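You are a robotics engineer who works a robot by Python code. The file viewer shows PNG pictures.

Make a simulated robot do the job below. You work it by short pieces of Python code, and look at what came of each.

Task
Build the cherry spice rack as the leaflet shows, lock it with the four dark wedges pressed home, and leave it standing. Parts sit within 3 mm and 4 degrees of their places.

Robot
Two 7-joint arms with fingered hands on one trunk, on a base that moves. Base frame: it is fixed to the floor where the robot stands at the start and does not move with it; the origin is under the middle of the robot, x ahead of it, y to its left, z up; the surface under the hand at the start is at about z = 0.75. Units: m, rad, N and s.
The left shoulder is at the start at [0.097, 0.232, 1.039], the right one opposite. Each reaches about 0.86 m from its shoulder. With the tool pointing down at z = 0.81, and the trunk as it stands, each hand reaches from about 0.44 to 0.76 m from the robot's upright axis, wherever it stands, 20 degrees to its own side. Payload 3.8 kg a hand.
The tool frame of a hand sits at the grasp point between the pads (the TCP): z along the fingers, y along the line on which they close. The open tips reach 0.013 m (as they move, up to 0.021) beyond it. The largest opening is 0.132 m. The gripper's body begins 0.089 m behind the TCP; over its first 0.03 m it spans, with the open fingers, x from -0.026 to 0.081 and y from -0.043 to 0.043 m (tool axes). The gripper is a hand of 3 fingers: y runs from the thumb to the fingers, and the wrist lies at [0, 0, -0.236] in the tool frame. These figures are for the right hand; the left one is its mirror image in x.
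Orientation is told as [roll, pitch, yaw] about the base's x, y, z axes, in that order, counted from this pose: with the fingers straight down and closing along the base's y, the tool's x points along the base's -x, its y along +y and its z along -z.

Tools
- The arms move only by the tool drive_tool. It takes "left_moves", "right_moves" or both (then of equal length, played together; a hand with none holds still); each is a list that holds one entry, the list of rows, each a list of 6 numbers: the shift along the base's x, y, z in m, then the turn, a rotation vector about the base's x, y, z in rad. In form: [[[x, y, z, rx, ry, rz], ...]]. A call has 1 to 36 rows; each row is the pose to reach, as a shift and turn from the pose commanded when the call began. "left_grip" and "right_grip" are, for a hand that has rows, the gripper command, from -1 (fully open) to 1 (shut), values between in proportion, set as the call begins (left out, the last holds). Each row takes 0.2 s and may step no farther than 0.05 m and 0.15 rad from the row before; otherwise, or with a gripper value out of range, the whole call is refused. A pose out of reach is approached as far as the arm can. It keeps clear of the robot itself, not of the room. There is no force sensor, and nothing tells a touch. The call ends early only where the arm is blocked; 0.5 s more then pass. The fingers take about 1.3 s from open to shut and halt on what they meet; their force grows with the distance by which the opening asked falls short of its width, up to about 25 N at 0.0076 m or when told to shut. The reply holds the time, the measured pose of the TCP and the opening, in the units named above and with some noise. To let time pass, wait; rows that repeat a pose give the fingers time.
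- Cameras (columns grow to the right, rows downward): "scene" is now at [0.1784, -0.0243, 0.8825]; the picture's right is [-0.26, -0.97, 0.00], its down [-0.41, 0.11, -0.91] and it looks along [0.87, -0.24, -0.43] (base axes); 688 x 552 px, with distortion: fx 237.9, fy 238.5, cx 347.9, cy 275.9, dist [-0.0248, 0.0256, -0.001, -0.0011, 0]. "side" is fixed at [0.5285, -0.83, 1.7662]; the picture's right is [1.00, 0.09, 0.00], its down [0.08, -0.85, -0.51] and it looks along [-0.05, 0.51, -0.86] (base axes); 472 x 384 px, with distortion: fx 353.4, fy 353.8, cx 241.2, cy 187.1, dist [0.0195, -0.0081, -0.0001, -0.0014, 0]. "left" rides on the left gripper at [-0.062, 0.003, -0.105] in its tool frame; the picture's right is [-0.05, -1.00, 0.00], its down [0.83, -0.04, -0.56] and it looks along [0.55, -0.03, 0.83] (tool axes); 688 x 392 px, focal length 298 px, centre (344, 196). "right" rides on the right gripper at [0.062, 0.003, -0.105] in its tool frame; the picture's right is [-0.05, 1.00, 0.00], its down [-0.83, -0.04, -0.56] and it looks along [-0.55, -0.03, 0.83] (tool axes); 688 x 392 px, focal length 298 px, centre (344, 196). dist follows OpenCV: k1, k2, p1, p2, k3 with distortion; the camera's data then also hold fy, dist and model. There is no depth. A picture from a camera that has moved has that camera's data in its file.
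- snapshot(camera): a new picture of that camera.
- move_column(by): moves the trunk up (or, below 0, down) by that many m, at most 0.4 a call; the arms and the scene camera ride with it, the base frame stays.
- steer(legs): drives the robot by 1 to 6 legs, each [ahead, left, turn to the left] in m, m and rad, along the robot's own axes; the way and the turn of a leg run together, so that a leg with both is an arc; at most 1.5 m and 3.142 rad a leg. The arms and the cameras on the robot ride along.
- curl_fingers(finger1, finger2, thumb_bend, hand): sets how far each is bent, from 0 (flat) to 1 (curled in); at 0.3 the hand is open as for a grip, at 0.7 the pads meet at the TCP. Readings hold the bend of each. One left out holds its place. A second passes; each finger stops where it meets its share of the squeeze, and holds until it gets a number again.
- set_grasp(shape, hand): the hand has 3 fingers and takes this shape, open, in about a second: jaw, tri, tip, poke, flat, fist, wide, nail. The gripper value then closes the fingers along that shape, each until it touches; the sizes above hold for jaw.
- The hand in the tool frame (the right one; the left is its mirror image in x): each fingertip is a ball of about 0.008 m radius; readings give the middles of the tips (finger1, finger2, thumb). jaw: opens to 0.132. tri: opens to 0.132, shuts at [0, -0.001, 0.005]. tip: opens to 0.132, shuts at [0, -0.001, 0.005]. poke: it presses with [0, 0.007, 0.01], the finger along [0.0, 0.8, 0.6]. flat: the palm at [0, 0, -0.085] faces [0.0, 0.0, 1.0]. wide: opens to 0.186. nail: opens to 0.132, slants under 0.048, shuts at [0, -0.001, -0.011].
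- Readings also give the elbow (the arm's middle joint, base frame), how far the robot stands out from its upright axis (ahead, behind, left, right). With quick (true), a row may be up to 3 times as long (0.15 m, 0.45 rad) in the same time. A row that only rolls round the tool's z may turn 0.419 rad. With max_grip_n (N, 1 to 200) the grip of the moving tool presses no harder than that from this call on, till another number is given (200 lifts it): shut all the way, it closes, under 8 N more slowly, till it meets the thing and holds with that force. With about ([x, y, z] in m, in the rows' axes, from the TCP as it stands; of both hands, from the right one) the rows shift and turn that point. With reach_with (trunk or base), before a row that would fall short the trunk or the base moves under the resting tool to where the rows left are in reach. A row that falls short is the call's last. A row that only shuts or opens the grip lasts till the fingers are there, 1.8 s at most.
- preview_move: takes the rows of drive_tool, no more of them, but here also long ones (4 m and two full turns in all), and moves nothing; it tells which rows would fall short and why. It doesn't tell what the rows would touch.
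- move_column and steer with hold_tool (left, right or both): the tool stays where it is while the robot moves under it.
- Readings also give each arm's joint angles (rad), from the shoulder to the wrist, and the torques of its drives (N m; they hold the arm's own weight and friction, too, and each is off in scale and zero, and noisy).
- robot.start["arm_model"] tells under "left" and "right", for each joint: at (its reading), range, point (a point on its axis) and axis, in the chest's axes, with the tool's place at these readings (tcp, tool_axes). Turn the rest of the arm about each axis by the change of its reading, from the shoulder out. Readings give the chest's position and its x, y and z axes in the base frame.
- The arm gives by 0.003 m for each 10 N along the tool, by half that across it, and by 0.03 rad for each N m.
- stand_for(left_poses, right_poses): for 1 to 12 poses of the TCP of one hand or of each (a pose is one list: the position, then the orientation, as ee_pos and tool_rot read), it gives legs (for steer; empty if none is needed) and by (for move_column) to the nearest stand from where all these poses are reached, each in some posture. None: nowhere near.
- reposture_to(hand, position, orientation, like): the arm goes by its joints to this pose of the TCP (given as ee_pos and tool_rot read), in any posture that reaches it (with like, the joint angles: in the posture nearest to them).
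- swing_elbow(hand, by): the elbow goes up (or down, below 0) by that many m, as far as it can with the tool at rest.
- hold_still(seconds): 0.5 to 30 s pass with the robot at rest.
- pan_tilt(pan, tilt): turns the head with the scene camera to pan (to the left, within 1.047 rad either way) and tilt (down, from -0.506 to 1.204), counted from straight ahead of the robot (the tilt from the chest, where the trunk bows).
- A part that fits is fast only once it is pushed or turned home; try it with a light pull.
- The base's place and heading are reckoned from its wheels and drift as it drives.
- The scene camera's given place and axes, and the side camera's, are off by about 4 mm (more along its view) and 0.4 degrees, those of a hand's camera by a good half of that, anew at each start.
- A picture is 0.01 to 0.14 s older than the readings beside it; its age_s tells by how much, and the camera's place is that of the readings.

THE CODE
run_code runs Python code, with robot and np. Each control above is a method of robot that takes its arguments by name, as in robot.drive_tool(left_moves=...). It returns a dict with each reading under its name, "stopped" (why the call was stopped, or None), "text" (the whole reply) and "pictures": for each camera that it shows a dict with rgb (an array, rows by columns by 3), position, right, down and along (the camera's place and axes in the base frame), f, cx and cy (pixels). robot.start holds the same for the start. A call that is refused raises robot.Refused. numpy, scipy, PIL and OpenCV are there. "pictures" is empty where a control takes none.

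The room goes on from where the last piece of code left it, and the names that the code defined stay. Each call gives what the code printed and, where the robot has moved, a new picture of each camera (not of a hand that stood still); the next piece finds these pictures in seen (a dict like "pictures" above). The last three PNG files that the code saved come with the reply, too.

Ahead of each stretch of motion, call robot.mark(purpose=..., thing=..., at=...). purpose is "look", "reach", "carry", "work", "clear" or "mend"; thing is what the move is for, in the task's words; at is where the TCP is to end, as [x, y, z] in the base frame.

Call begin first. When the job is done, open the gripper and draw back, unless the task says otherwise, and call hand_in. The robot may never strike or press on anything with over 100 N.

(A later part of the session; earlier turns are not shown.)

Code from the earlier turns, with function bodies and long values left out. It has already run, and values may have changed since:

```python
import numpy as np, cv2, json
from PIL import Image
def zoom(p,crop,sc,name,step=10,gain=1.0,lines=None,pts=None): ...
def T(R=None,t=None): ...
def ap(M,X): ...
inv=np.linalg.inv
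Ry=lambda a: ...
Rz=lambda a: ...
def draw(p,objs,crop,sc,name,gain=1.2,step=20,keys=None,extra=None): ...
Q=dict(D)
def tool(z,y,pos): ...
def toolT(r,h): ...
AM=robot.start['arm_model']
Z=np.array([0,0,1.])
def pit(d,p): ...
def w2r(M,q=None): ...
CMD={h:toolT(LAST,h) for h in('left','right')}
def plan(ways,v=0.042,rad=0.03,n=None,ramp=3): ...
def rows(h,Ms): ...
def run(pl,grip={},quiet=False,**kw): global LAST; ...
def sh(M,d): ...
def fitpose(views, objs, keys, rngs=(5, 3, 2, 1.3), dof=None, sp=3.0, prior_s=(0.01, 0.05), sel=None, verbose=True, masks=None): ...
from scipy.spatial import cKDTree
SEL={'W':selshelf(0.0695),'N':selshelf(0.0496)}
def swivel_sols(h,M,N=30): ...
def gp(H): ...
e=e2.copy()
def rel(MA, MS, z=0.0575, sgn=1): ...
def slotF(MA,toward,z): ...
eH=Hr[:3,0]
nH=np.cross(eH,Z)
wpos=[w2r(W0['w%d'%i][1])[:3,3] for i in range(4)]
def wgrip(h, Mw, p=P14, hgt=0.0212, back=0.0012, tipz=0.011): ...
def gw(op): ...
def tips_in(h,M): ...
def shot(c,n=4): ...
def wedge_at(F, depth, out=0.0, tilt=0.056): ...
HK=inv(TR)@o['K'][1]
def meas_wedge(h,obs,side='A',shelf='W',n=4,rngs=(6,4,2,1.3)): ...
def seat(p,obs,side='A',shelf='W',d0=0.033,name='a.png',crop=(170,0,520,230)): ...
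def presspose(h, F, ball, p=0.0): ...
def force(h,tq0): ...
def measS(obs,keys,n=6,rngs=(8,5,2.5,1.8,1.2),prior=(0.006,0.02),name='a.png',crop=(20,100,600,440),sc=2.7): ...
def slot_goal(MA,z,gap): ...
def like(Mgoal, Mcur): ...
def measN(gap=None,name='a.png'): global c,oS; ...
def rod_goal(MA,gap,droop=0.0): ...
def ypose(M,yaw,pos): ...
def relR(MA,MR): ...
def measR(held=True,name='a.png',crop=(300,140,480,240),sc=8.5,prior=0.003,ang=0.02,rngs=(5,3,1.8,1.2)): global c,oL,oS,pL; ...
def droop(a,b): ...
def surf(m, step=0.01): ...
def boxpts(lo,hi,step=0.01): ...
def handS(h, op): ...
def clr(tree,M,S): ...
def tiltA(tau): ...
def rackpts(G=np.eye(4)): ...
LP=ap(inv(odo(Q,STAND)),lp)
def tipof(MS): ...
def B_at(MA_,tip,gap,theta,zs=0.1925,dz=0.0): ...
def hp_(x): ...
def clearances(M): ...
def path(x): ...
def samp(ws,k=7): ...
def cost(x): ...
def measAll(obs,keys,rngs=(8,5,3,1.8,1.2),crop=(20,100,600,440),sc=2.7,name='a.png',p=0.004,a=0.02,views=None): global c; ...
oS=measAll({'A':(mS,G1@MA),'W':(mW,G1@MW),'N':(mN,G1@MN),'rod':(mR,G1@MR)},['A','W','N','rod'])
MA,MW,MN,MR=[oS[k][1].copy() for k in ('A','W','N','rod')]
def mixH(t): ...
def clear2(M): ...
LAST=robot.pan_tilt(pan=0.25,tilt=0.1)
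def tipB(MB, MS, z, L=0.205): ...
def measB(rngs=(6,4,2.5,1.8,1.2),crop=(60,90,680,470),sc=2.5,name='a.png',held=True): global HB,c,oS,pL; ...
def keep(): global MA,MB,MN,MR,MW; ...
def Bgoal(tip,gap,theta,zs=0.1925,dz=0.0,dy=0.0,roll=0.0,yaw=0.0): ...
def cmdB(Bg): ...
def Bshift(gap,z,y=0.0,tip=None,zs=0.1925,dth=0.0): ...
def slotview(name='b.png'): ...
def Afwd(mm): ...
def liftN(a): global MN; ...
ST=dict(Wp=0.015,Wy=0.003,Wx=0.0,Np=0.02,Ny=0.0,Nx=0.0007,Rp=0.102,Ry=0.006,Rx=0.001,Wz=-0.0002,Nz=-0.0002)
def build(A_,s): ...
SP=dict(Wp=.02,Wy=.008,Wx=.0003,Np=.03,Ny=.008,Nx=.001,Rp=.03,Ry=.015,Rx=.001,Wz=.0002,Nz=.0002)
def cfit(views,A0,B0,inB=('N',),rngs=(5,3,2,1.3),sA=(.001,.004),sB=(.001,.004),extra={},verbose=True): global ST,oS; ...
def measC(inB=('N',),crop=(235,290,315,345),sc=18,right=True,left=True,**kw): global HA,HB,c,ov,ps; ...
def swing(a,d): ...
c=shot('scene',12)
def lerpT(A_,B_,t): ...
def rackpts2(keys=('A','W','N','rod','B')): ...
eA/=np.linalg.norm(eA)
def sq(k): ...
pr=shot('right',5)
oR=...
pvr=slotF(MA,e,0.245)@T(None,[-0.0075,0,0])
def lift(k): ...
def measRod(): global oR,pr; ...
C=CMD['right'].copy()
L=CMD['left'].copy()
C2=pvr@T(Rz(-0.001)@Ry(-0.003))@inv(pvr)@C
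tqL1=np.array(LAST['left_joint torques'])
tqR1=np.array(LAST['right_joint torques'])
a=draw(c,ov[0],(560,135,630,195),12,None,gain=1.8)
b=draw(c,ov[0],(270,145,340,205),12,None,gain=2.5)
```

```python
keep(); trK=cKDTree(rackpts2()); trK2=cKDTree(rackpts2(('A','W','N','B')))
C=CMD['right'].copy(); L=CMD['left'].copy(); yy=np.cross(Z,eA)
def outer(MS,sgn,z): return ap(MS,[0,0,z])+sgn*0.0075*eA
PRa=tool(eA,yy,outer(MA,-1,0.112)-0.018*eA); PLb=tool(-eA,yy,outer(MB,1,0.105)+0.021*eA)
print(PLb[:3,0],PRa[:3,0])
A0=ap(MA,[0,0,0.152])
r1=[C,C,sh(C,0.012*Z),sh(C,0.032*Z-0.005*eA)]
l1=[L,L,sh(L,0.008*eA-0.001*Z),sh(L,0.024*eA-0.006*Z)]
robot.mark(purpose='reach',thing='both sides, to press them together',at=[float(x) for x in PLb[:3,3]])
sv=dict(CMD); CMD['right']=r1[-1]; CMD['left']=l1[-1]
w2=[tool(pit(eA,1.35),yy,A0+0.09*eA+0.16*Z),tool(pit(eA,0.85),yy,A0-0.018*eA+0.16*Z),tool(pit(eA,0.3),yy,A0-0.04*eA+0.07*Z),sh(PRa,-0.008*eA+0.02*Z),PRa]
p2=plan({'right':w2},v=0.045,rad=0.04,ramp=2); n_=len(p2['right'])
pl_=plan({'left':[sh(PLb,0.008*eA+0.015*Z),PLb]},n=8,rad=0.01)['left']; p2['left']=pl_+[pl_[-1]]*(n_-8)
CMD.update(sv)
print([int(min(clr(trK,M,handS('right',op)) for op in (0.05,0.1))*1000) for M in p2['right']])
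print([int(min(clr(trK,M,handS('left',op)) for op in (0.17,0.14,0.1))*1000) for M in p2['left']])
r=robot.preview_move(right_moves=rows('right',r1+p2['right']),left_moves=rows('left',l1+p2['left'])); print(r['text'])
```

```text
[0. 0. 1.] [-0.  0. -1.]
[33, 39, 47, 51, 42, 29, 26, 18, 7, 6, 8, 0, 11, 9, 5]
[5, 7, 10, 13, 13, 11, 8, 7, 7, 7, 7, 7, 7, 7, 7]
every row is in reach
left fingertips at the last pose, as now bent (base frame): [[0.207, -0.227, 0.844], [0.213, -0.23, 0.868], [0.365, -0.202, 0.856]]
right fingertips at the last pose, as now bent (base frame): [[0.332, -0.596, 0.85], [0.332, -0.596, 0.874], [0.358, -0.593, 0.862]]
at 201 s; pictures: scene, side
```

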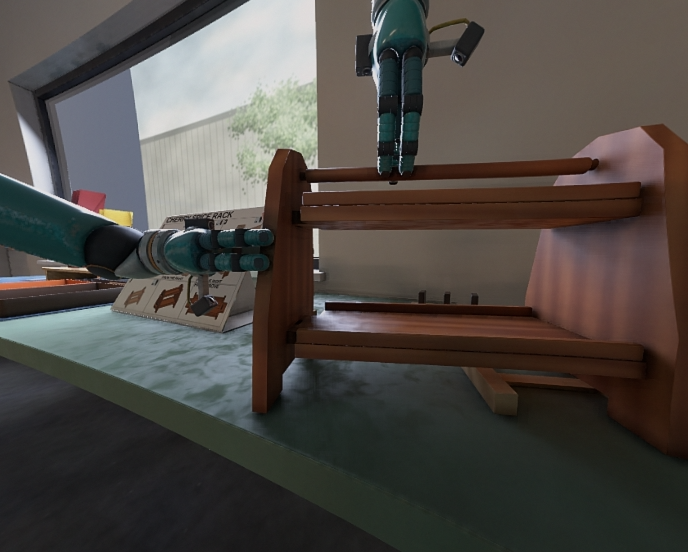

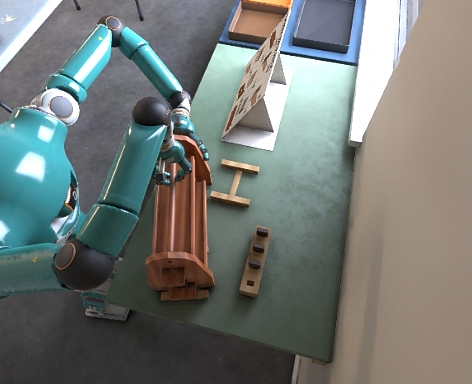

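```python
sv=dict(CMD); CMD['right']=r1[-1]; CMD['left']=l1[-1]
w2=[tool(pit(eA,1.35),yy,A0+0.08*eA+0.16*Z),tool(pit(eA,0.85),yy,A0-0.035*eA+0.16*Z),tool(pit(eA,0.3),yy,A0-0.058*eA+0.07*Z),sh(PRa,-0.016*eA+0.015*Z),PRa]
p2=plan({'right':w2},v=0.045,rad=0.035,ramp=2); n_=len(p2['right']); p2['left']=pl_+[pl_[-1]]*(n_-8)
CMD.update(sv)
cl=[int(clr(trK,M,handS('right',0.1 if i>3 else 0.05))*1000) for i,M in enumerate(p2['right'])]; print(cl)
assert min(cl[:-2])>=14
run({'right':r1,'left':l1},grip={'right':gw(0.05),'left':gw(0.17)},max_grip_n=200)
print(LAST['left_grip_width'],LAST['right_grip_width'])
measC(inB=('N','W','rod'),crop=(220,110,680,470),sc=3.2,right=False,left=False,sA=(0.003,0.02),sB=(0.003,0.02),rngs=(8,5,3,1.5))
```

```text
[33, 38, 45, 50, 48, 37, 37, 40, 34, 28, 27, 26, 24, 22, 14, 5]
t 203.4 stopped None base [-0.1502, -0.4198, 0.025] chest [-0.0982, -0.4146, 1.0184]
  right [0.309, -0.3715, 1.0331] [0.002, -0.012, 1.731] w 0.0491 q [2.567, 0.688, -1.293, 1.428, -1.098, 1.789, 1.244] elb [0.237, -0.6557, 1.1855]
  left [0.2831, -0.2183, 0.9005] [2.592, 1.557, -1.961] w 0.1723 q [1.21, 1.782, -1.148, 2.014, 0.414, 0.951, -0.695] elb [0.0219, 0.1347, 1.0527]
  off right [ 0.1  0.1 -0.2  1.9  3.7  2.1]
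  off left [0.5 0.4 0.5 1.7 0.1 0.8]
0.1723 0.0491
 fit 0:A n244 0.22 | 0:W n569 0.50 | 0:N n553 0.28 | 0:rod n220 0.31 | 0:B n260 0.23 | 1:A n105 0.33 | 1:W n143 0.31 | 1:N n186 0.32 | 1:rod n46 0.64 | 1:B n39 0.20
 dA,dB [ -1.3   0.1   0.7  -1.  -14.9   0.8   1.5   0.6  -0.2  -1.4  16.8   5.3] cams [-0.2  0.2 -0.1 -0.3  0.2  0.5 -0.1  0.5  0.3 -0.5 -0.3 -0.2]
at B: N [-37.9  -0.1  -0.9   5.2  31.5  -4.1] W [-33.4  -0.2  -0.8   5.1  32.   -6.1] rod [-4.6 -0.  -0.1  0.  33.1 -3.2]
{'Wp': np.float64(2.7), 'Wy': np.float64(-1.5), 'Wx': np.float64(0.1), 'Np': np.float64(2.2), 'Ny': np.float64(0.5), 'Nx': np.float64(0.7), 'Rp': np.float64(3.8), 'Ry': np.float64(1.3), 'Rx': np.float64(6.8), 'Wz': np.float64(-0.1), 'Nz': np.float64(-0.3)}
A [ 0.3407 -0.5723  0.7507] [ 0.0038 -0.002   1.    ] B [ 0.2891 -0.2379  0.7506] [ 0.0033 -0.0318  0.9995]
at 203 s; pictures: scene, right, left, side, a.png, b.png
```

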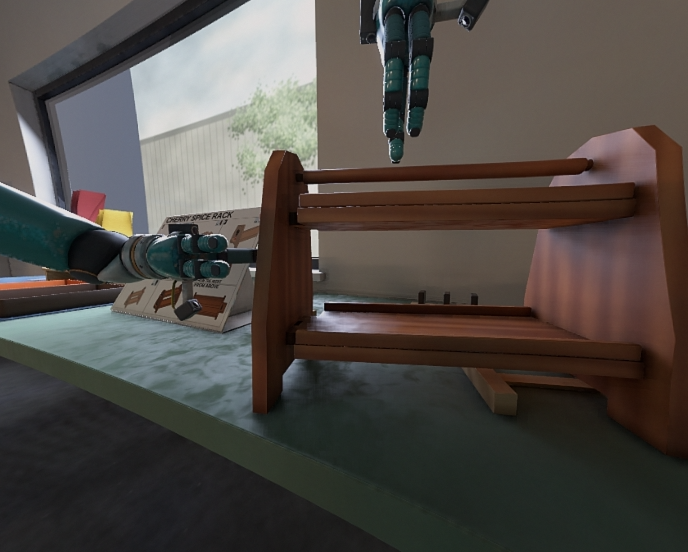

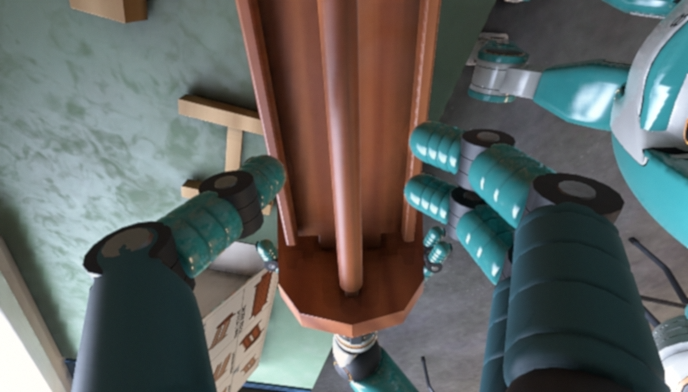

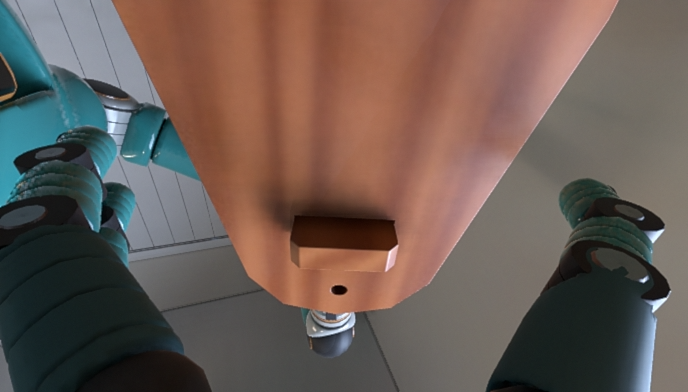

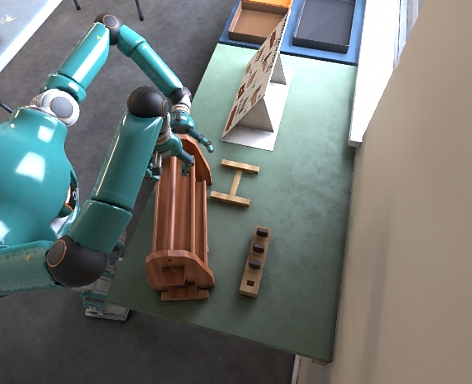

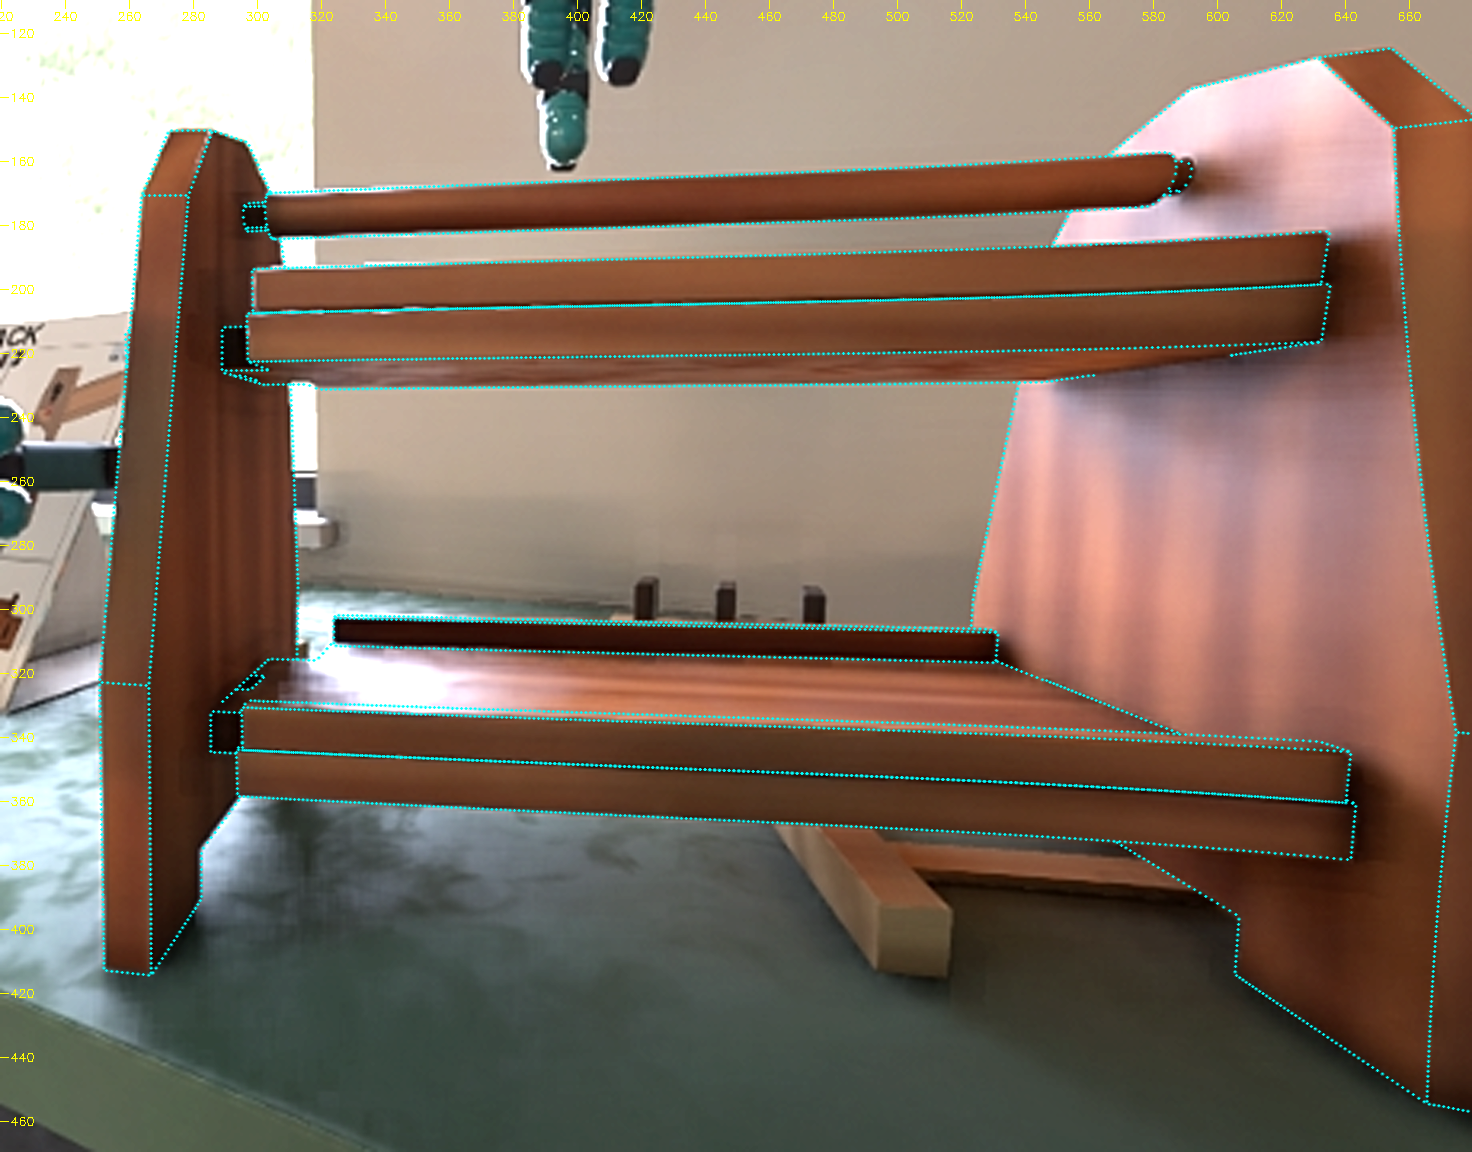

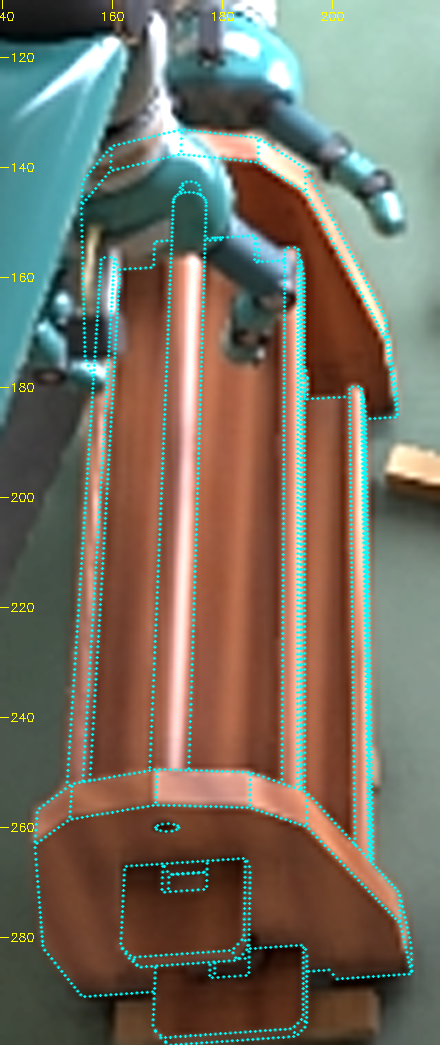

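```python
keep()
run(p2,grip={'right':gw(0.1),'left':gw(0.1)})
def facefit(h,k,M):
    p=shot(h,4); o=fitpose([p],dict(oS),[(k,'W','N')],rngs=(6,4,2,1.3),sel=SEL,dof=[[.004,.004,.004,.01,.02,.01]]); return o,p
oa,pr=facefit('right','A',MA); ob_,pL=facefit('left','B',MB)
print('right tips in A',tips_in('right',oa['A'][1]),'\nleft tips in B',tips_in('left',ob_['B'][1]))
print(tips_in('right',MA),tips_in('left',MB))
```

```text
t 207.1 stopped None base [-0.1502, -0.4198, 0.025] chest [-0.0982, -0.4146, 1.0179]
  right [0.3453, -0.5987, 0.8619] [-0.766, -1.569, 2.492] w 0.0995 q [1.302, 1.428, -1.079, 1.513, 0.044, 1.3, -0.391] elb [0.1211, -0.9245, 0.9743]
  left [0.2874, -0.2137, 0.857] [-2.899, 1.57, -1.169] w 0.0996 q [1.155, 1.702, -1.173, 1.936, 0.374, 0.972, -0.757] elb [0.0323, 0.1316, 1.0266]
  off right [ 0.1 -0.3 -0.2 -1.1 -1.4 -2. ]
  off left [ 1.8  0.   1.3 -0.7 -0.3  2. ]
 fit 0:A n260 0.08 | 0:W n20 0.11 | 0:N n143 0.42  dx [-0.2 -0.7  0.1  0.5 -6.7 -4.7]
 fit 0:B n321 0.09 | 0:W n197 0.32 | 0:N n91 0.29  dx [-0.5 -0.6  0.1  1.1  4.   4.5]
right tips in A [[ 23.1 -56.8  98.8]
 [ 22.  -57.  122.8]
 [ 22.8  60.  111.4]] 
left tips in B [[ 22.6  55.8  93.5]
 [ 22.6  55.7 117.7]
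 [ 22.4 -61.2 106.3]]
[[ 22.  -57.6  99. ]
 [ 20.7 -57.8 123. ]
 [ 22.1  59.1 111.7]] [[ 22.3  55.2  93.6]
 [ 22.4  55.1 117.8]
 [ 22.7 -61.8 106.3]]
at 207 s; pictures: scene, right, left, side
```

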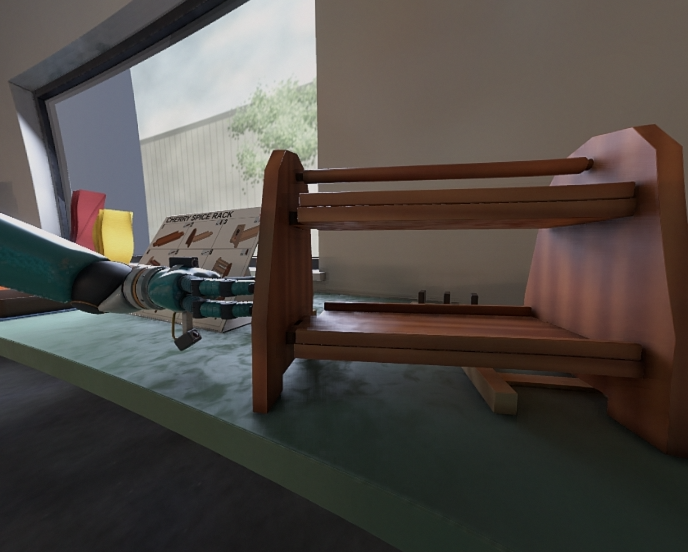

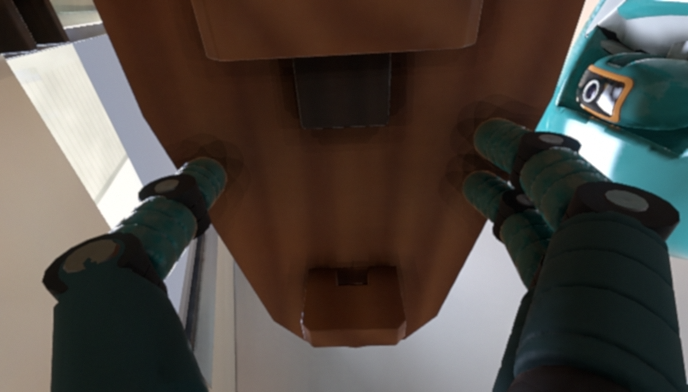

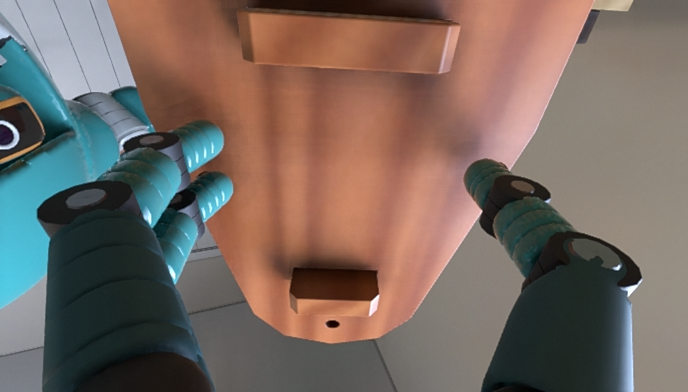

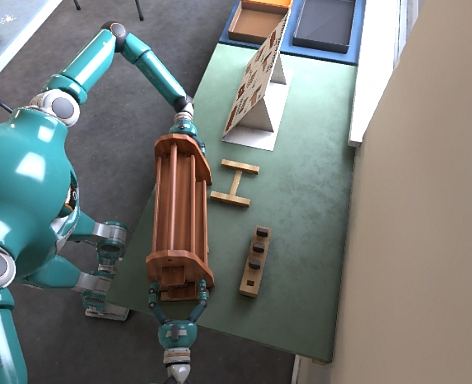

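```python
C=CMD['right'].copy(); L=CMD['left'].copy()
tqL1=np.array(LAST['left_joint torques']); tqR1=np.array(LAST['right_joint torques'])
dl=[3,7,10,14,18,22,25]; dr=[3,6.5,8,9,9.5,10,10]
robot.mark(purpose='work',thing='second side, pressed home',at=[float(x) for x in sh(L,-0.031*eA)[:3,3]])
run({'left':[sh(L,-d/1000*eA) for d in dl],'right':[sh(C,d/1000*eA) for d in dr]})
print('force L',force('left',tqL1),'R',force('right',tqR1),LAST['left_fingertips'],LAST['right_fingertips'])
tl=ap(toolT(LAST,'left'),np.array(LAST['left_fingertips'])).mean(0); dB=(tl-ap(MB,[0.0150,0,0.105]))@eA; print('B moved about',dB)
MB=sh(MB,dB*eA); ST['Rx']=max(0.0005,0.0068+dB/2)
measC(inB=('N','W','rod'),crop=(220,110,680,470),sc=3.2,right=False,left=False,sA=(0.003,0.02),sB=(0.003,0.02),rngs=(8,5,3,1.5))
```

```text
t 209.0 stopped None base [-0.1501, -0.4198, 0.025] chest [-0.0973, -0.415, 1.0176]
  left [0.2901, -0.2359, 0.8562] [0.809, 1.572, 2.538] w 0.1009 q [1.169, 1.662, -1.159, 1.97, 0.368, 0.894, -0.752] elb [0.04, 0.1286, 1.0176]
  right [0.3438, -0.5902, 0.8599] [-0.993, -1.569, 2.721] w 0.099 q [1.304, 1.419, -1.077, 1.531, 0.038, 1.278, -0.387] elb [0.1239, -0.9243, 0.9693]
  off left [ 0.6  2.5  0.5 -0.7 -1.   1. ]
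  off right [ 0.2 -1.6 -2.2 -0.7 -1.6  0. ]
force L [ 0.5 -4.7  0.7] R [-1.6  3.6  0.5] [[-0.0122, 0.0576, 0.0049], [0.012, 0.0575, 0.0056], [0.0, -0.0597, 0.0035]] [[0.0119, 0.0577, 0.0045], [-0.0114, 0.0579, 0.005], [-0.0002, -0.0591, 0.0044]]
B moved about -0.014518303847778812
 fit 0:A n242 0.17 | 0:W n565 0.56 | 0:N n558 0.27 | 0:rod n211 0.26 | 0:B n229 0.23 | 1:A n108 0.32 | 1:W n145 0.29 | 1:N n190 0.40 | 1:rod n82 0.40 | 1:B n68 0.22
 dA,dB [ -2.   -0.    0.3  -0.  -11.4  -1.   -0.5   0.3  -0.3  -3.8  24.7   8.3] cams [-0.  -0.  -0.3 -0.6  0.2  0.6 -0.1  0.4  0.3 -0.3 -0.4 -0.4]
at B: N [-54.4  -0.5  -0.4   9.2   8.5 -11. ] W [-51.7  -0.6  -0.4   9.2   9.3 -14.8] rod [-13.8  -0.1  -0.1   0.    9.7  -9.4]
{'Wp': np.float64(-6.7), 'Wy': np.float64(-1.1), 'Wx': np.float64(0.1), 'Np': np.float64(-7.4), 'Ny': np.float64(2.7), 'Nx': np.float64(0.7), 'Rp': np.float64(-6.3), 'Ry': np.float64(4.3), 'Rx': np.float64(0.2), 'Wz': np.float64(-0.1), 'Nz': np.float64(-0.3)}
A [ 0.3407 -0.572   0.7511] [0.002  0.0092 1.    ] B [ 0.2923 -0.2564  0.7503] [-0.0045 -0.008   1.    ]
at 209 s; pictures: scene, right, left, side, a.png, b.png
```

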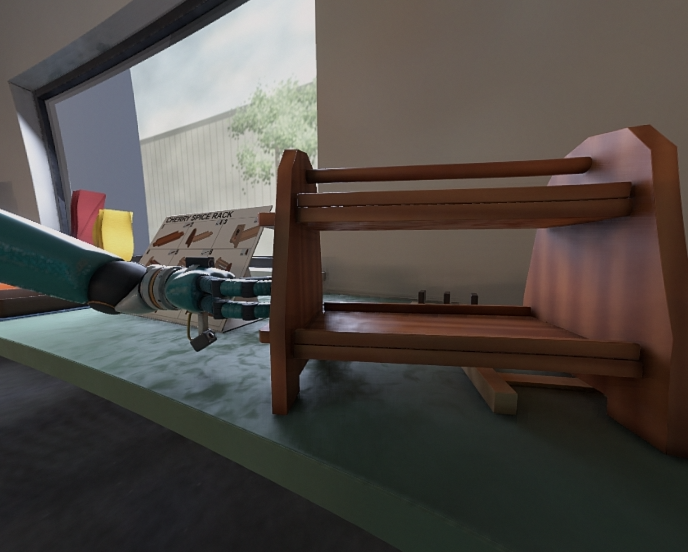

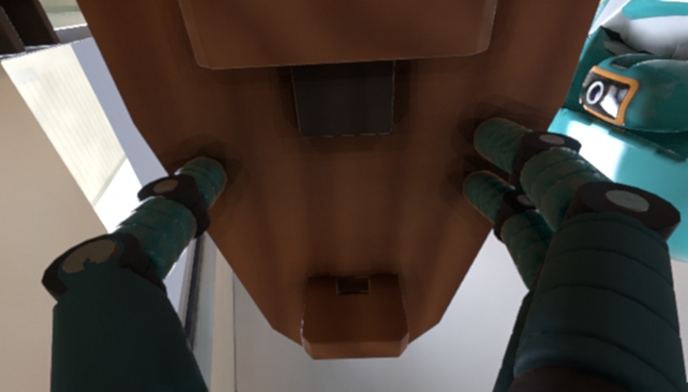

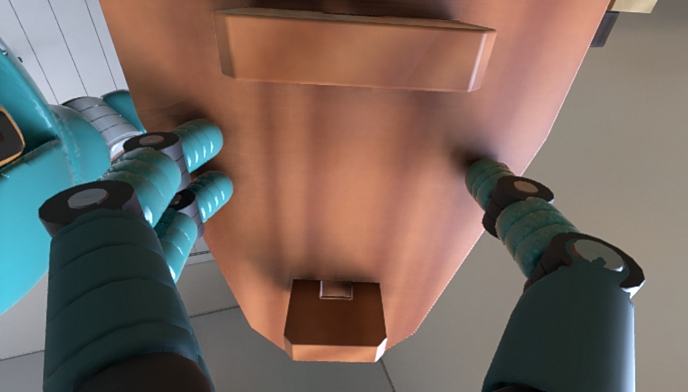

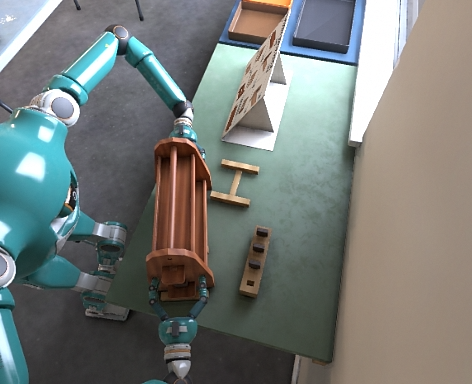

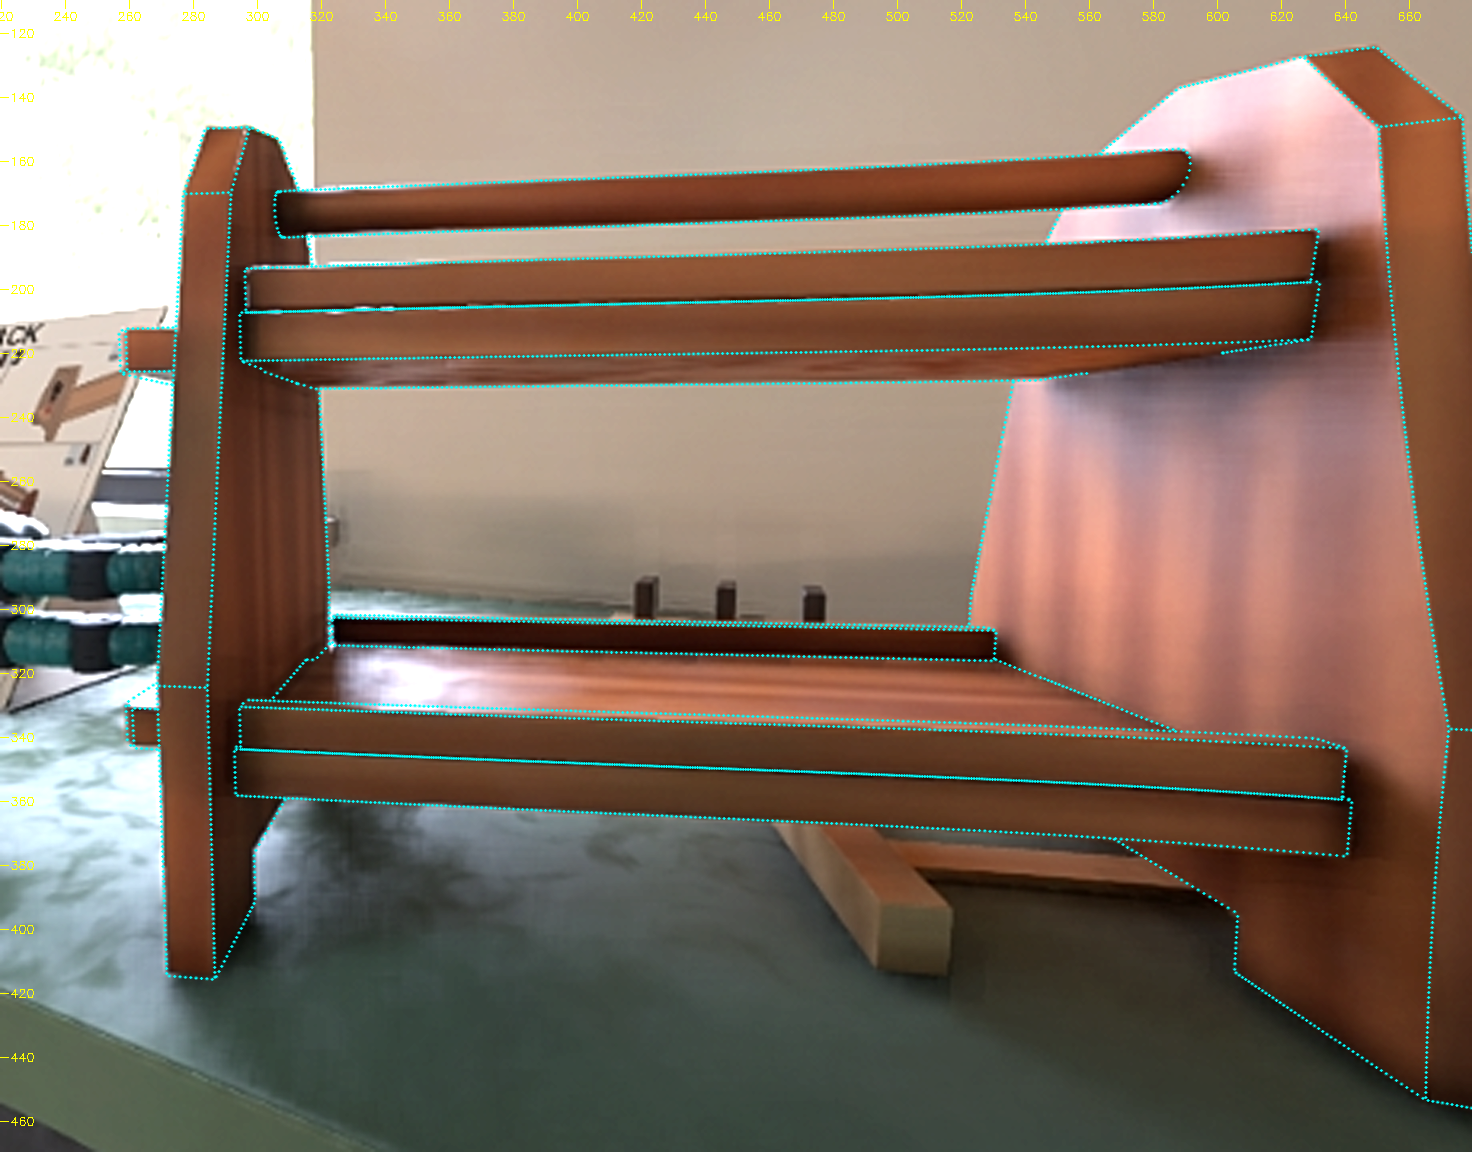

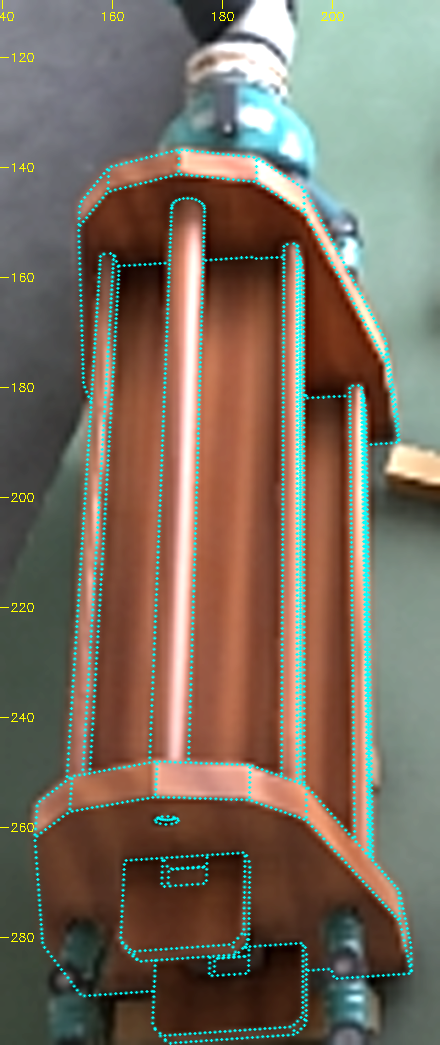

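```python
keep()
dl=[28,31,33]; dr=[10.5,11.5,12]
run({'left':[sh(L,-d/1000*eA) for d in dl],'right':[sh(C,d/1000*eA) for d in dr]})
print('force L',force('left',tqL1),'R',force('right',tqR1),LAST['left_fingertips'],LAST['right_fingertips'])
MB=sh(MB,-0.002*eA)
measC(inB=('N','W','rod'),crop=(220,110,680,470),sc=3.2,right=False,left=False,sA=(0.003,0.02),sB=(0.003,0.02),rngs=(6,4,2.5,1.5))
pL=shot('left',5); pr=shot('right',5)
oL=fitpose([pL],oS,['B','W','N'],rngs=(6,4,2,1.3),sel=SEL,dof=[[.004,.004,.004,.01,.02,.01],[.003,.003,.003,.01,.003,.003],[.003,.003,.003,.01,.003,.003]])
print('left cam',tipB(oL['B'][1],oL['N'][1],0.1925),tipB(oL['B'][1],oL['W'][1],0.0575))
oa=fitpose([pr],oS,['A','W','N'],rngs=(6,4,2,1.3),sel=SEL,dof=[[.004,.004,.004,.01,.02,.01],[.003,.003,.003,.01,.003,.003],[.003,.003,.003,.01,.003,.003]])
print('right cam',rel(oa['A'][1],oa['N'][1],0.1925),rel(oa['A'][1],oa['W'][1]))
a=draw(pL,oL,(270,265,400,375),7,None,gain=1.6); b=draw(pr,oa,(290,260,420,370),7,None,gain=3); Image.fromarray(np.hstack([a,b])).save('b.png')
```

```text
t 210.1 stopped None base [-0.1502, -0.4198, 0.025] chest [-0.0975, -0.4148, 1.0176]
  left [0.2903, -0.2389, 0.8562] [0.207, 1.57, 1.93] w 0.0996 q [1.176, 1.655, -1.157, 1.97, 0.36, 0.885, -0.74] elb [0.0443, 0.1317, 1.0193]
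  right [0.3457, -0.5913, 0.8615] [-0.342, -1.566, 2.075] w 0.1012 q [1.307, 1.415, -1.077, 1.522, 0.033, 1.285, -0.384] elb [0.1213, -0.9254, 0.9693]
  off left [-0.5  7.4  0.5  0.7  0.3 -5. ]
  off right [ 2.4 -4.7 -0.6 -4.2 -2.3  5. ]
force L [  2.  -12.4   2.4] R [-1.6 11.1 -0. ] [[-0.0122, 0.0576, 0.0049], [0.0119, 0.0587, 0.0047], [0.0004, -0.0588, 0.0034]] [[0.0119, 0.0594, 0.0051], [-0.0115, 0.0592, 0.0054], [-0.0002, -0.0591, 0.0044]]
 fit 0:A n234 0.16 | 0:W n558 0.59 | 0:N n560 0.26 | 0:rod n211 0.31 | 0:B n222 0.26 | 1:A n100 0.21 | 1:W n140 0.39 | 1:N n193 0.58 | 1:rod n76 0.39 | 1:B n68 0.21
 dA,dB [  1.2  -0.4  -0.2   3.    8.1  -0.6  -0.4   0.4  -0.1   0.2   3.1 -10.2] cams [ 0.  -0.4 -0.2  0.3  0.4  0.1 -0.2  0.   0.2 -0.1 -0.5 -0.4]
at B: N [-55.1  -0.1  -0.2   5.9   5.3  -1. ] W [-54.   -0.2  -0.3   5.9   6.   -3.5] rod [-13.6   0.   -0.    0.    6.4   0. ]
{'Wp': np.float64(1.2), 'Wy': np.float64(0.6), 'Wx': np.float64(0.1), 'Np': np.float64(0.5), 'Ny': np.float64(3.1), 'Nx': np.float64(0.6), 'Rp': np.float64(1.6), 'Ry': np.float64(4.1), 'Rx': np.float64(-0.1), 'Wz': np.float64(-0.1), 'Nz': np.float64(-0.3)}
A [ 0.3407 -0.572   0.7509] [0.0003 0.0007 1.    ] B [ 0.2923 -0.2593  0.7502] [-0.0048 -0.0049  1.    ]
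 fit 0:B n351 0.09 | 0:W n305 0.25 | 0:N n181 0.25  dx [ 0.3  0.4 -0.6  4.5  6.1 -3.1  1.   0.  -0.7 -0.9 -0.  -0.1  0.7 -0.6  0.3  1.4 -0.1 -0.5]
left cam [-54.4  -0.2   1.1   2.8  -0.9   1.6] [-54.3  -0.2  -0.1   0.5  -0.1  -0.5]
 fit 0:A n246 0.08 | 0:W n55 0.11 | 0:N n149 0.45  dx [-0.2  0.  -1.1 -1.  -0.1 -0.2 -0.7  0.2 -0.  -0.  -0.  -0.   0.1  0.4 -0.1 -0.1  0.  -0.2]
right cam [-54.5   0.6   0.8  -1.1   0.4   3.1] [-55.8   0.3   1.1  -1.    1.1   0.8]
at 210 s; pictures: scene, right, left, side, a.png, b.png
```

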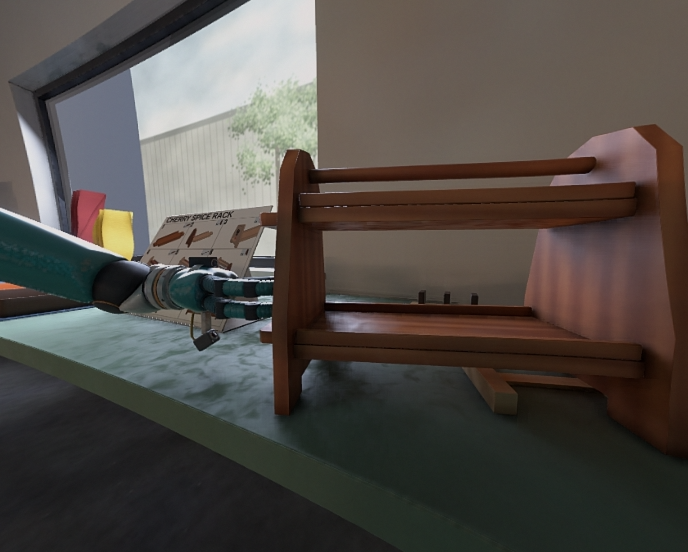

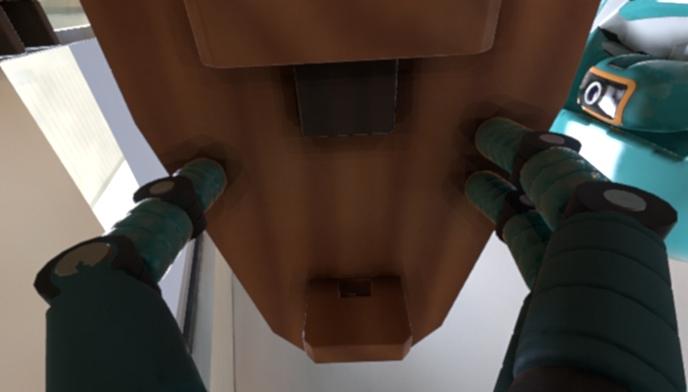

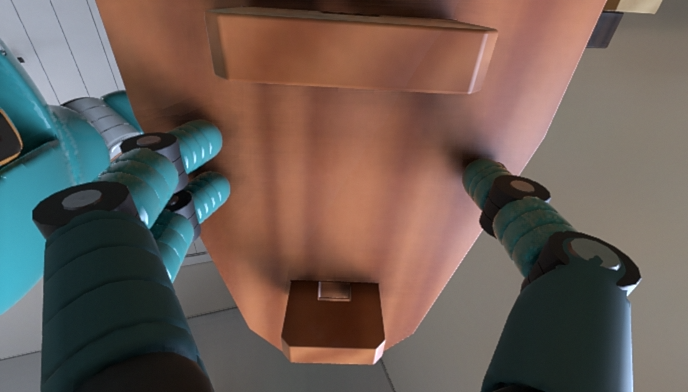

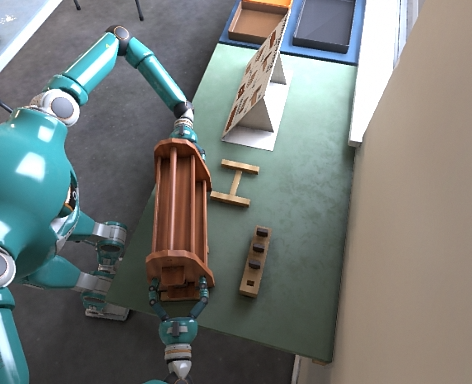

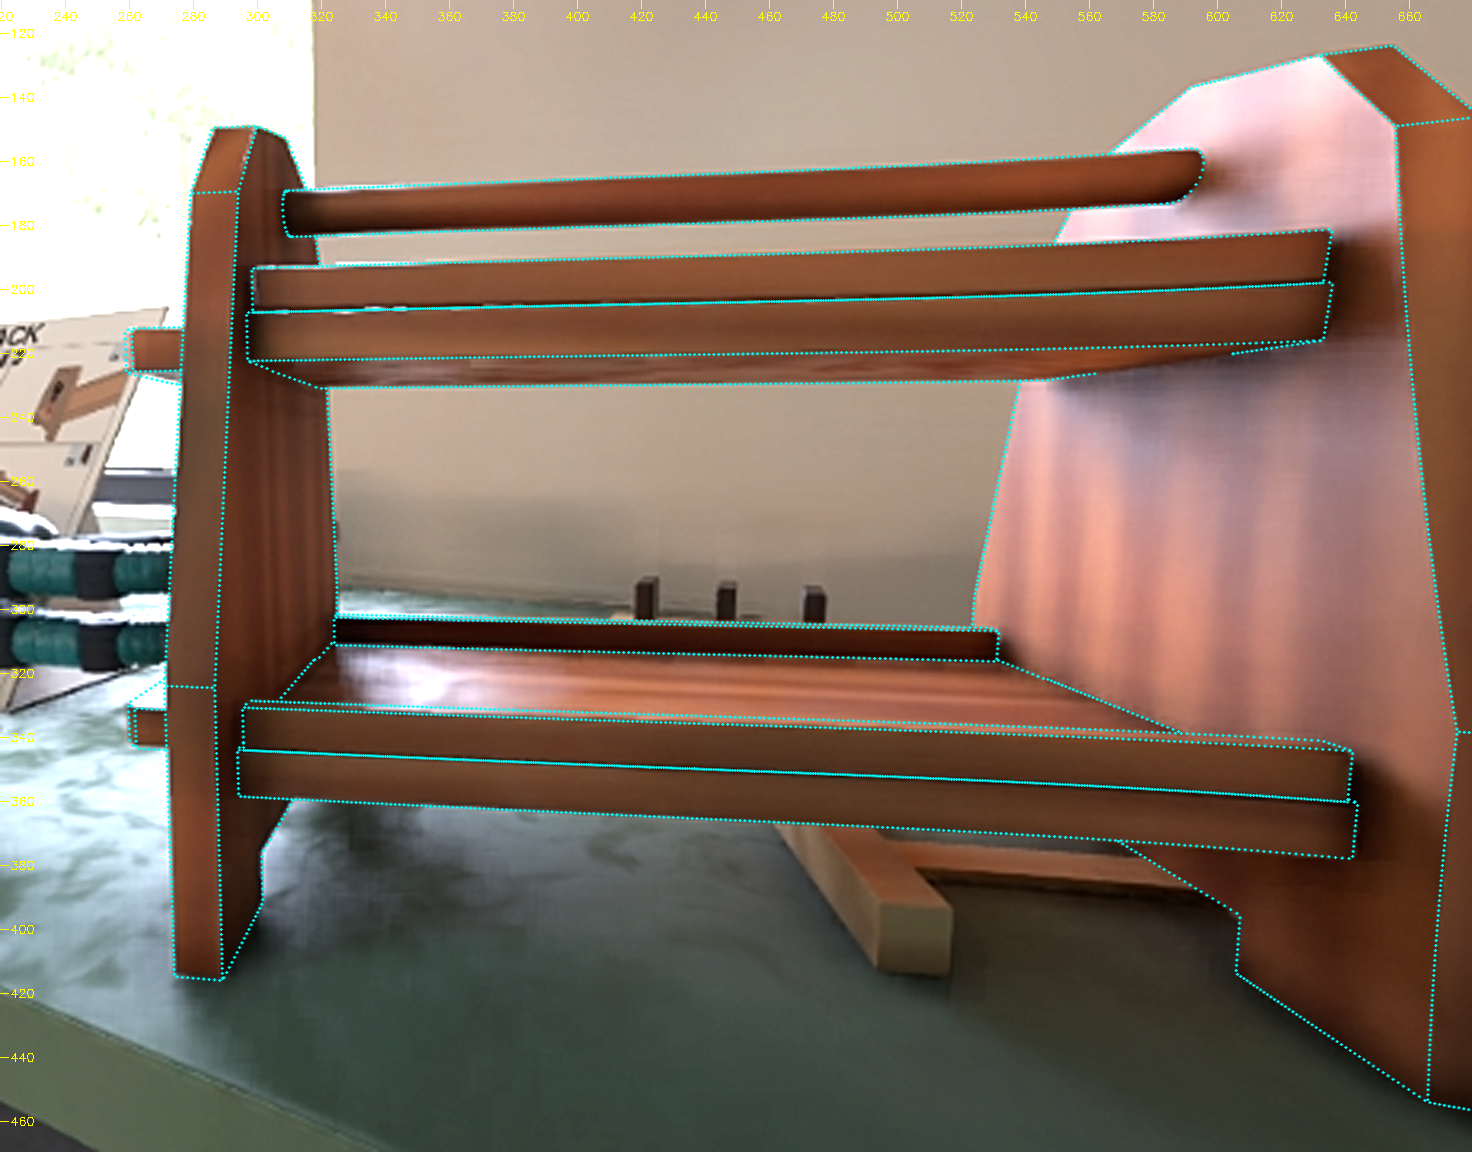

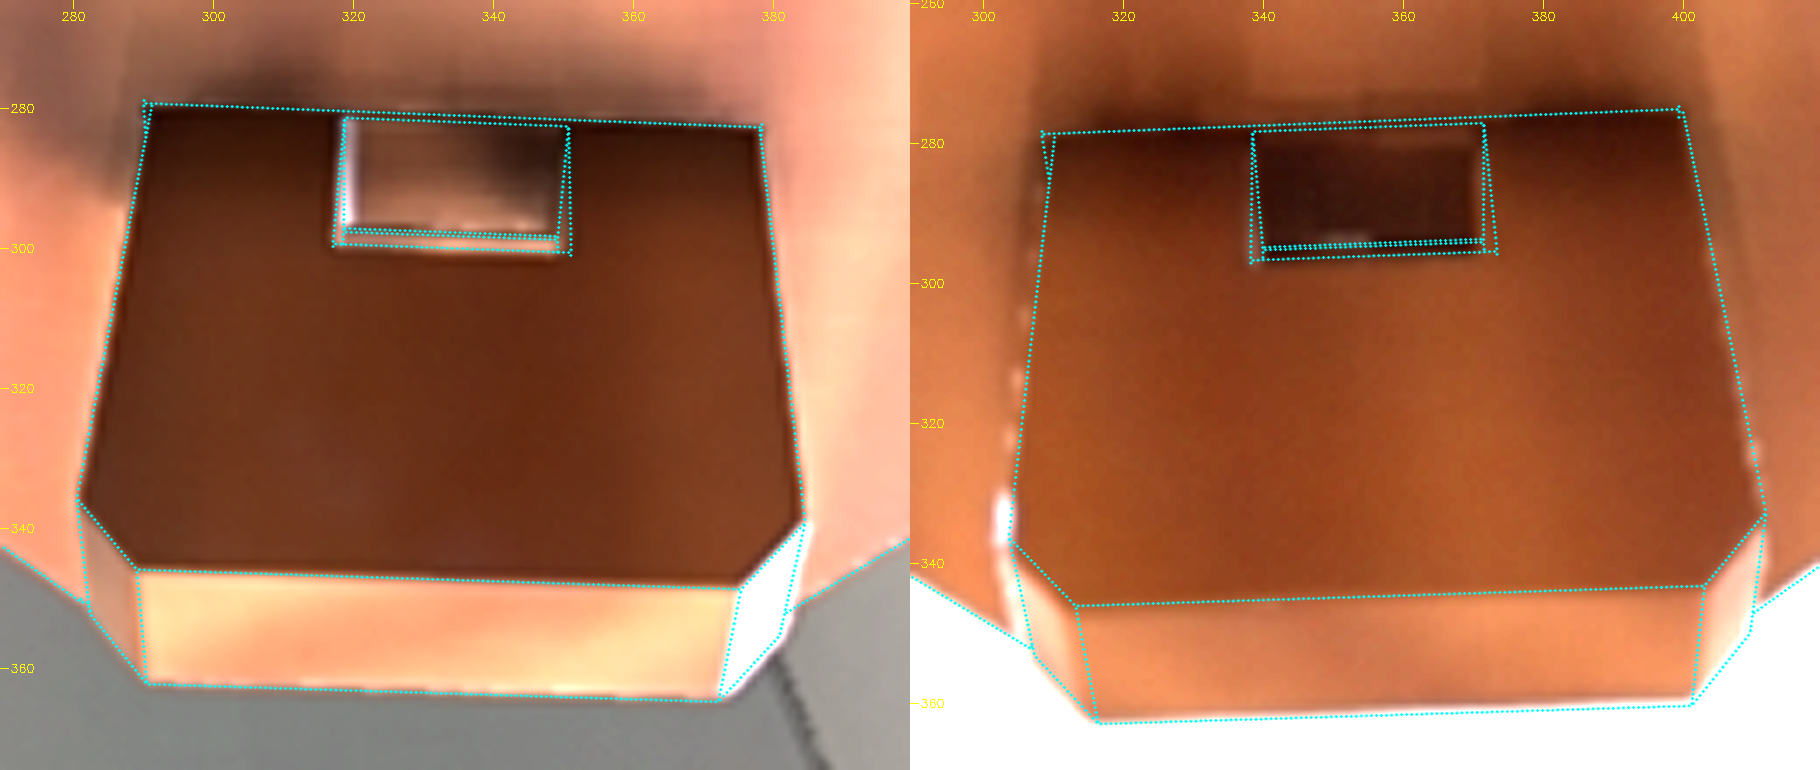

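```python
keep()
print(wpos,eH,nH,HK.round(4)); print(np.array(AM['left']['range']).round(2))
def wframe(i,h): 
    d=eH*(1 if h=='right' else -1); return T(np.c_[d,np.cross(Z,d),Z],np.array(wpos[i] if not isinstance(wpos,dict) else wpos['w%d'%i]))
lpd=[]
# denser leaflet: plane from the foot corner up to the top corner, and its stand
f0=w2r(T(None,[0.378,-0.041,Q['zt']]))[:3,3]; f1=w2r(T(None,[0.524,-0.067,1.015]))[:3,3]; dv=Rz(-0.163)@np.array([0,1,0.])
LD=np.vstack([[f0+(f1-f0)*a+dv*b for a in np.linspace(0,1,45) for b in np.r_[0:0.06:0.008,0.06:0.42:0.02]],LP])
RK=rackpts2(); trA=cKDTree(np.vstack([RK,LD])); trRk=cKDTree(RK); trL=cKDTree(LD)
def armclr(P,tree=None):
    fa=np.array([P[3]*(1-t)+P[5]*t for t in np.linspace(0,1,12)]); ua=np.array([P[1]*(1-t)+P[3]*t for t in np.linspace(0,1,8)])
    tree=tree or trA; return min((tree.query(fa)[0]-np.linspace(0.058,0.04,12)).min(),(tree.query(ua)[0]-0.058).min())
for i in (0,1):
  for p in (15,25):
    G=wgrip('left',wframe(i,'left'),p=np.radians(p),hgt=0.0205,back=0.001,tipz=0.0052)
    so=swivel_sols('left',G,25); so=sorted(so,key=lambda s:s[1][3][2])
    print('w',i,p,len(so),int(clr(trA,G,handS('left',0.05))*1000))
    for q,P in so[::max(1,len(so)//5)]: print('   elb',P[3].round(3),'q',q.round(2),'rack',int(armclr(P,trRk)*1000),'leaf',int(armclr(P,trL)*1000))
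print('shoulder',P[1])
```

```text
[array([ 0.5504, -0.4106,  0.7928]), array([ 0.5424, -0.4599,  0.7928]), array([ 0.5344, -0.5093,  0.7928]), array([ 0.5263, -0.5586,  0.7928])] [0.1609 0.987  0.    ] [ 0.987  -0.1609  0.    ] [[-0.2592  0.02   -0.9656  0.0185]
 [-0.0001  0.9998  0.0208 -0.0004]
 [ 0.9658  0.0055 -0.2591  0.0115]
 [ 0.      0.      0.      1.    ]]
[[-1.15  2.97]
 [-0.4   2.57]
 [-2.57  2.57]
 [ 0.03  2.51]
 [-2.86  2.86]
 [-2.01  2.01]
 [-3.    3.  ]]
w 0 15 0 98
w 0 25 0 113
w 1 15 0 99
w 1 25 0 98
shoulder [-0.0458 -0.6469  1.0289]
at 210 s; pictures: none, as the robot has not moved
```

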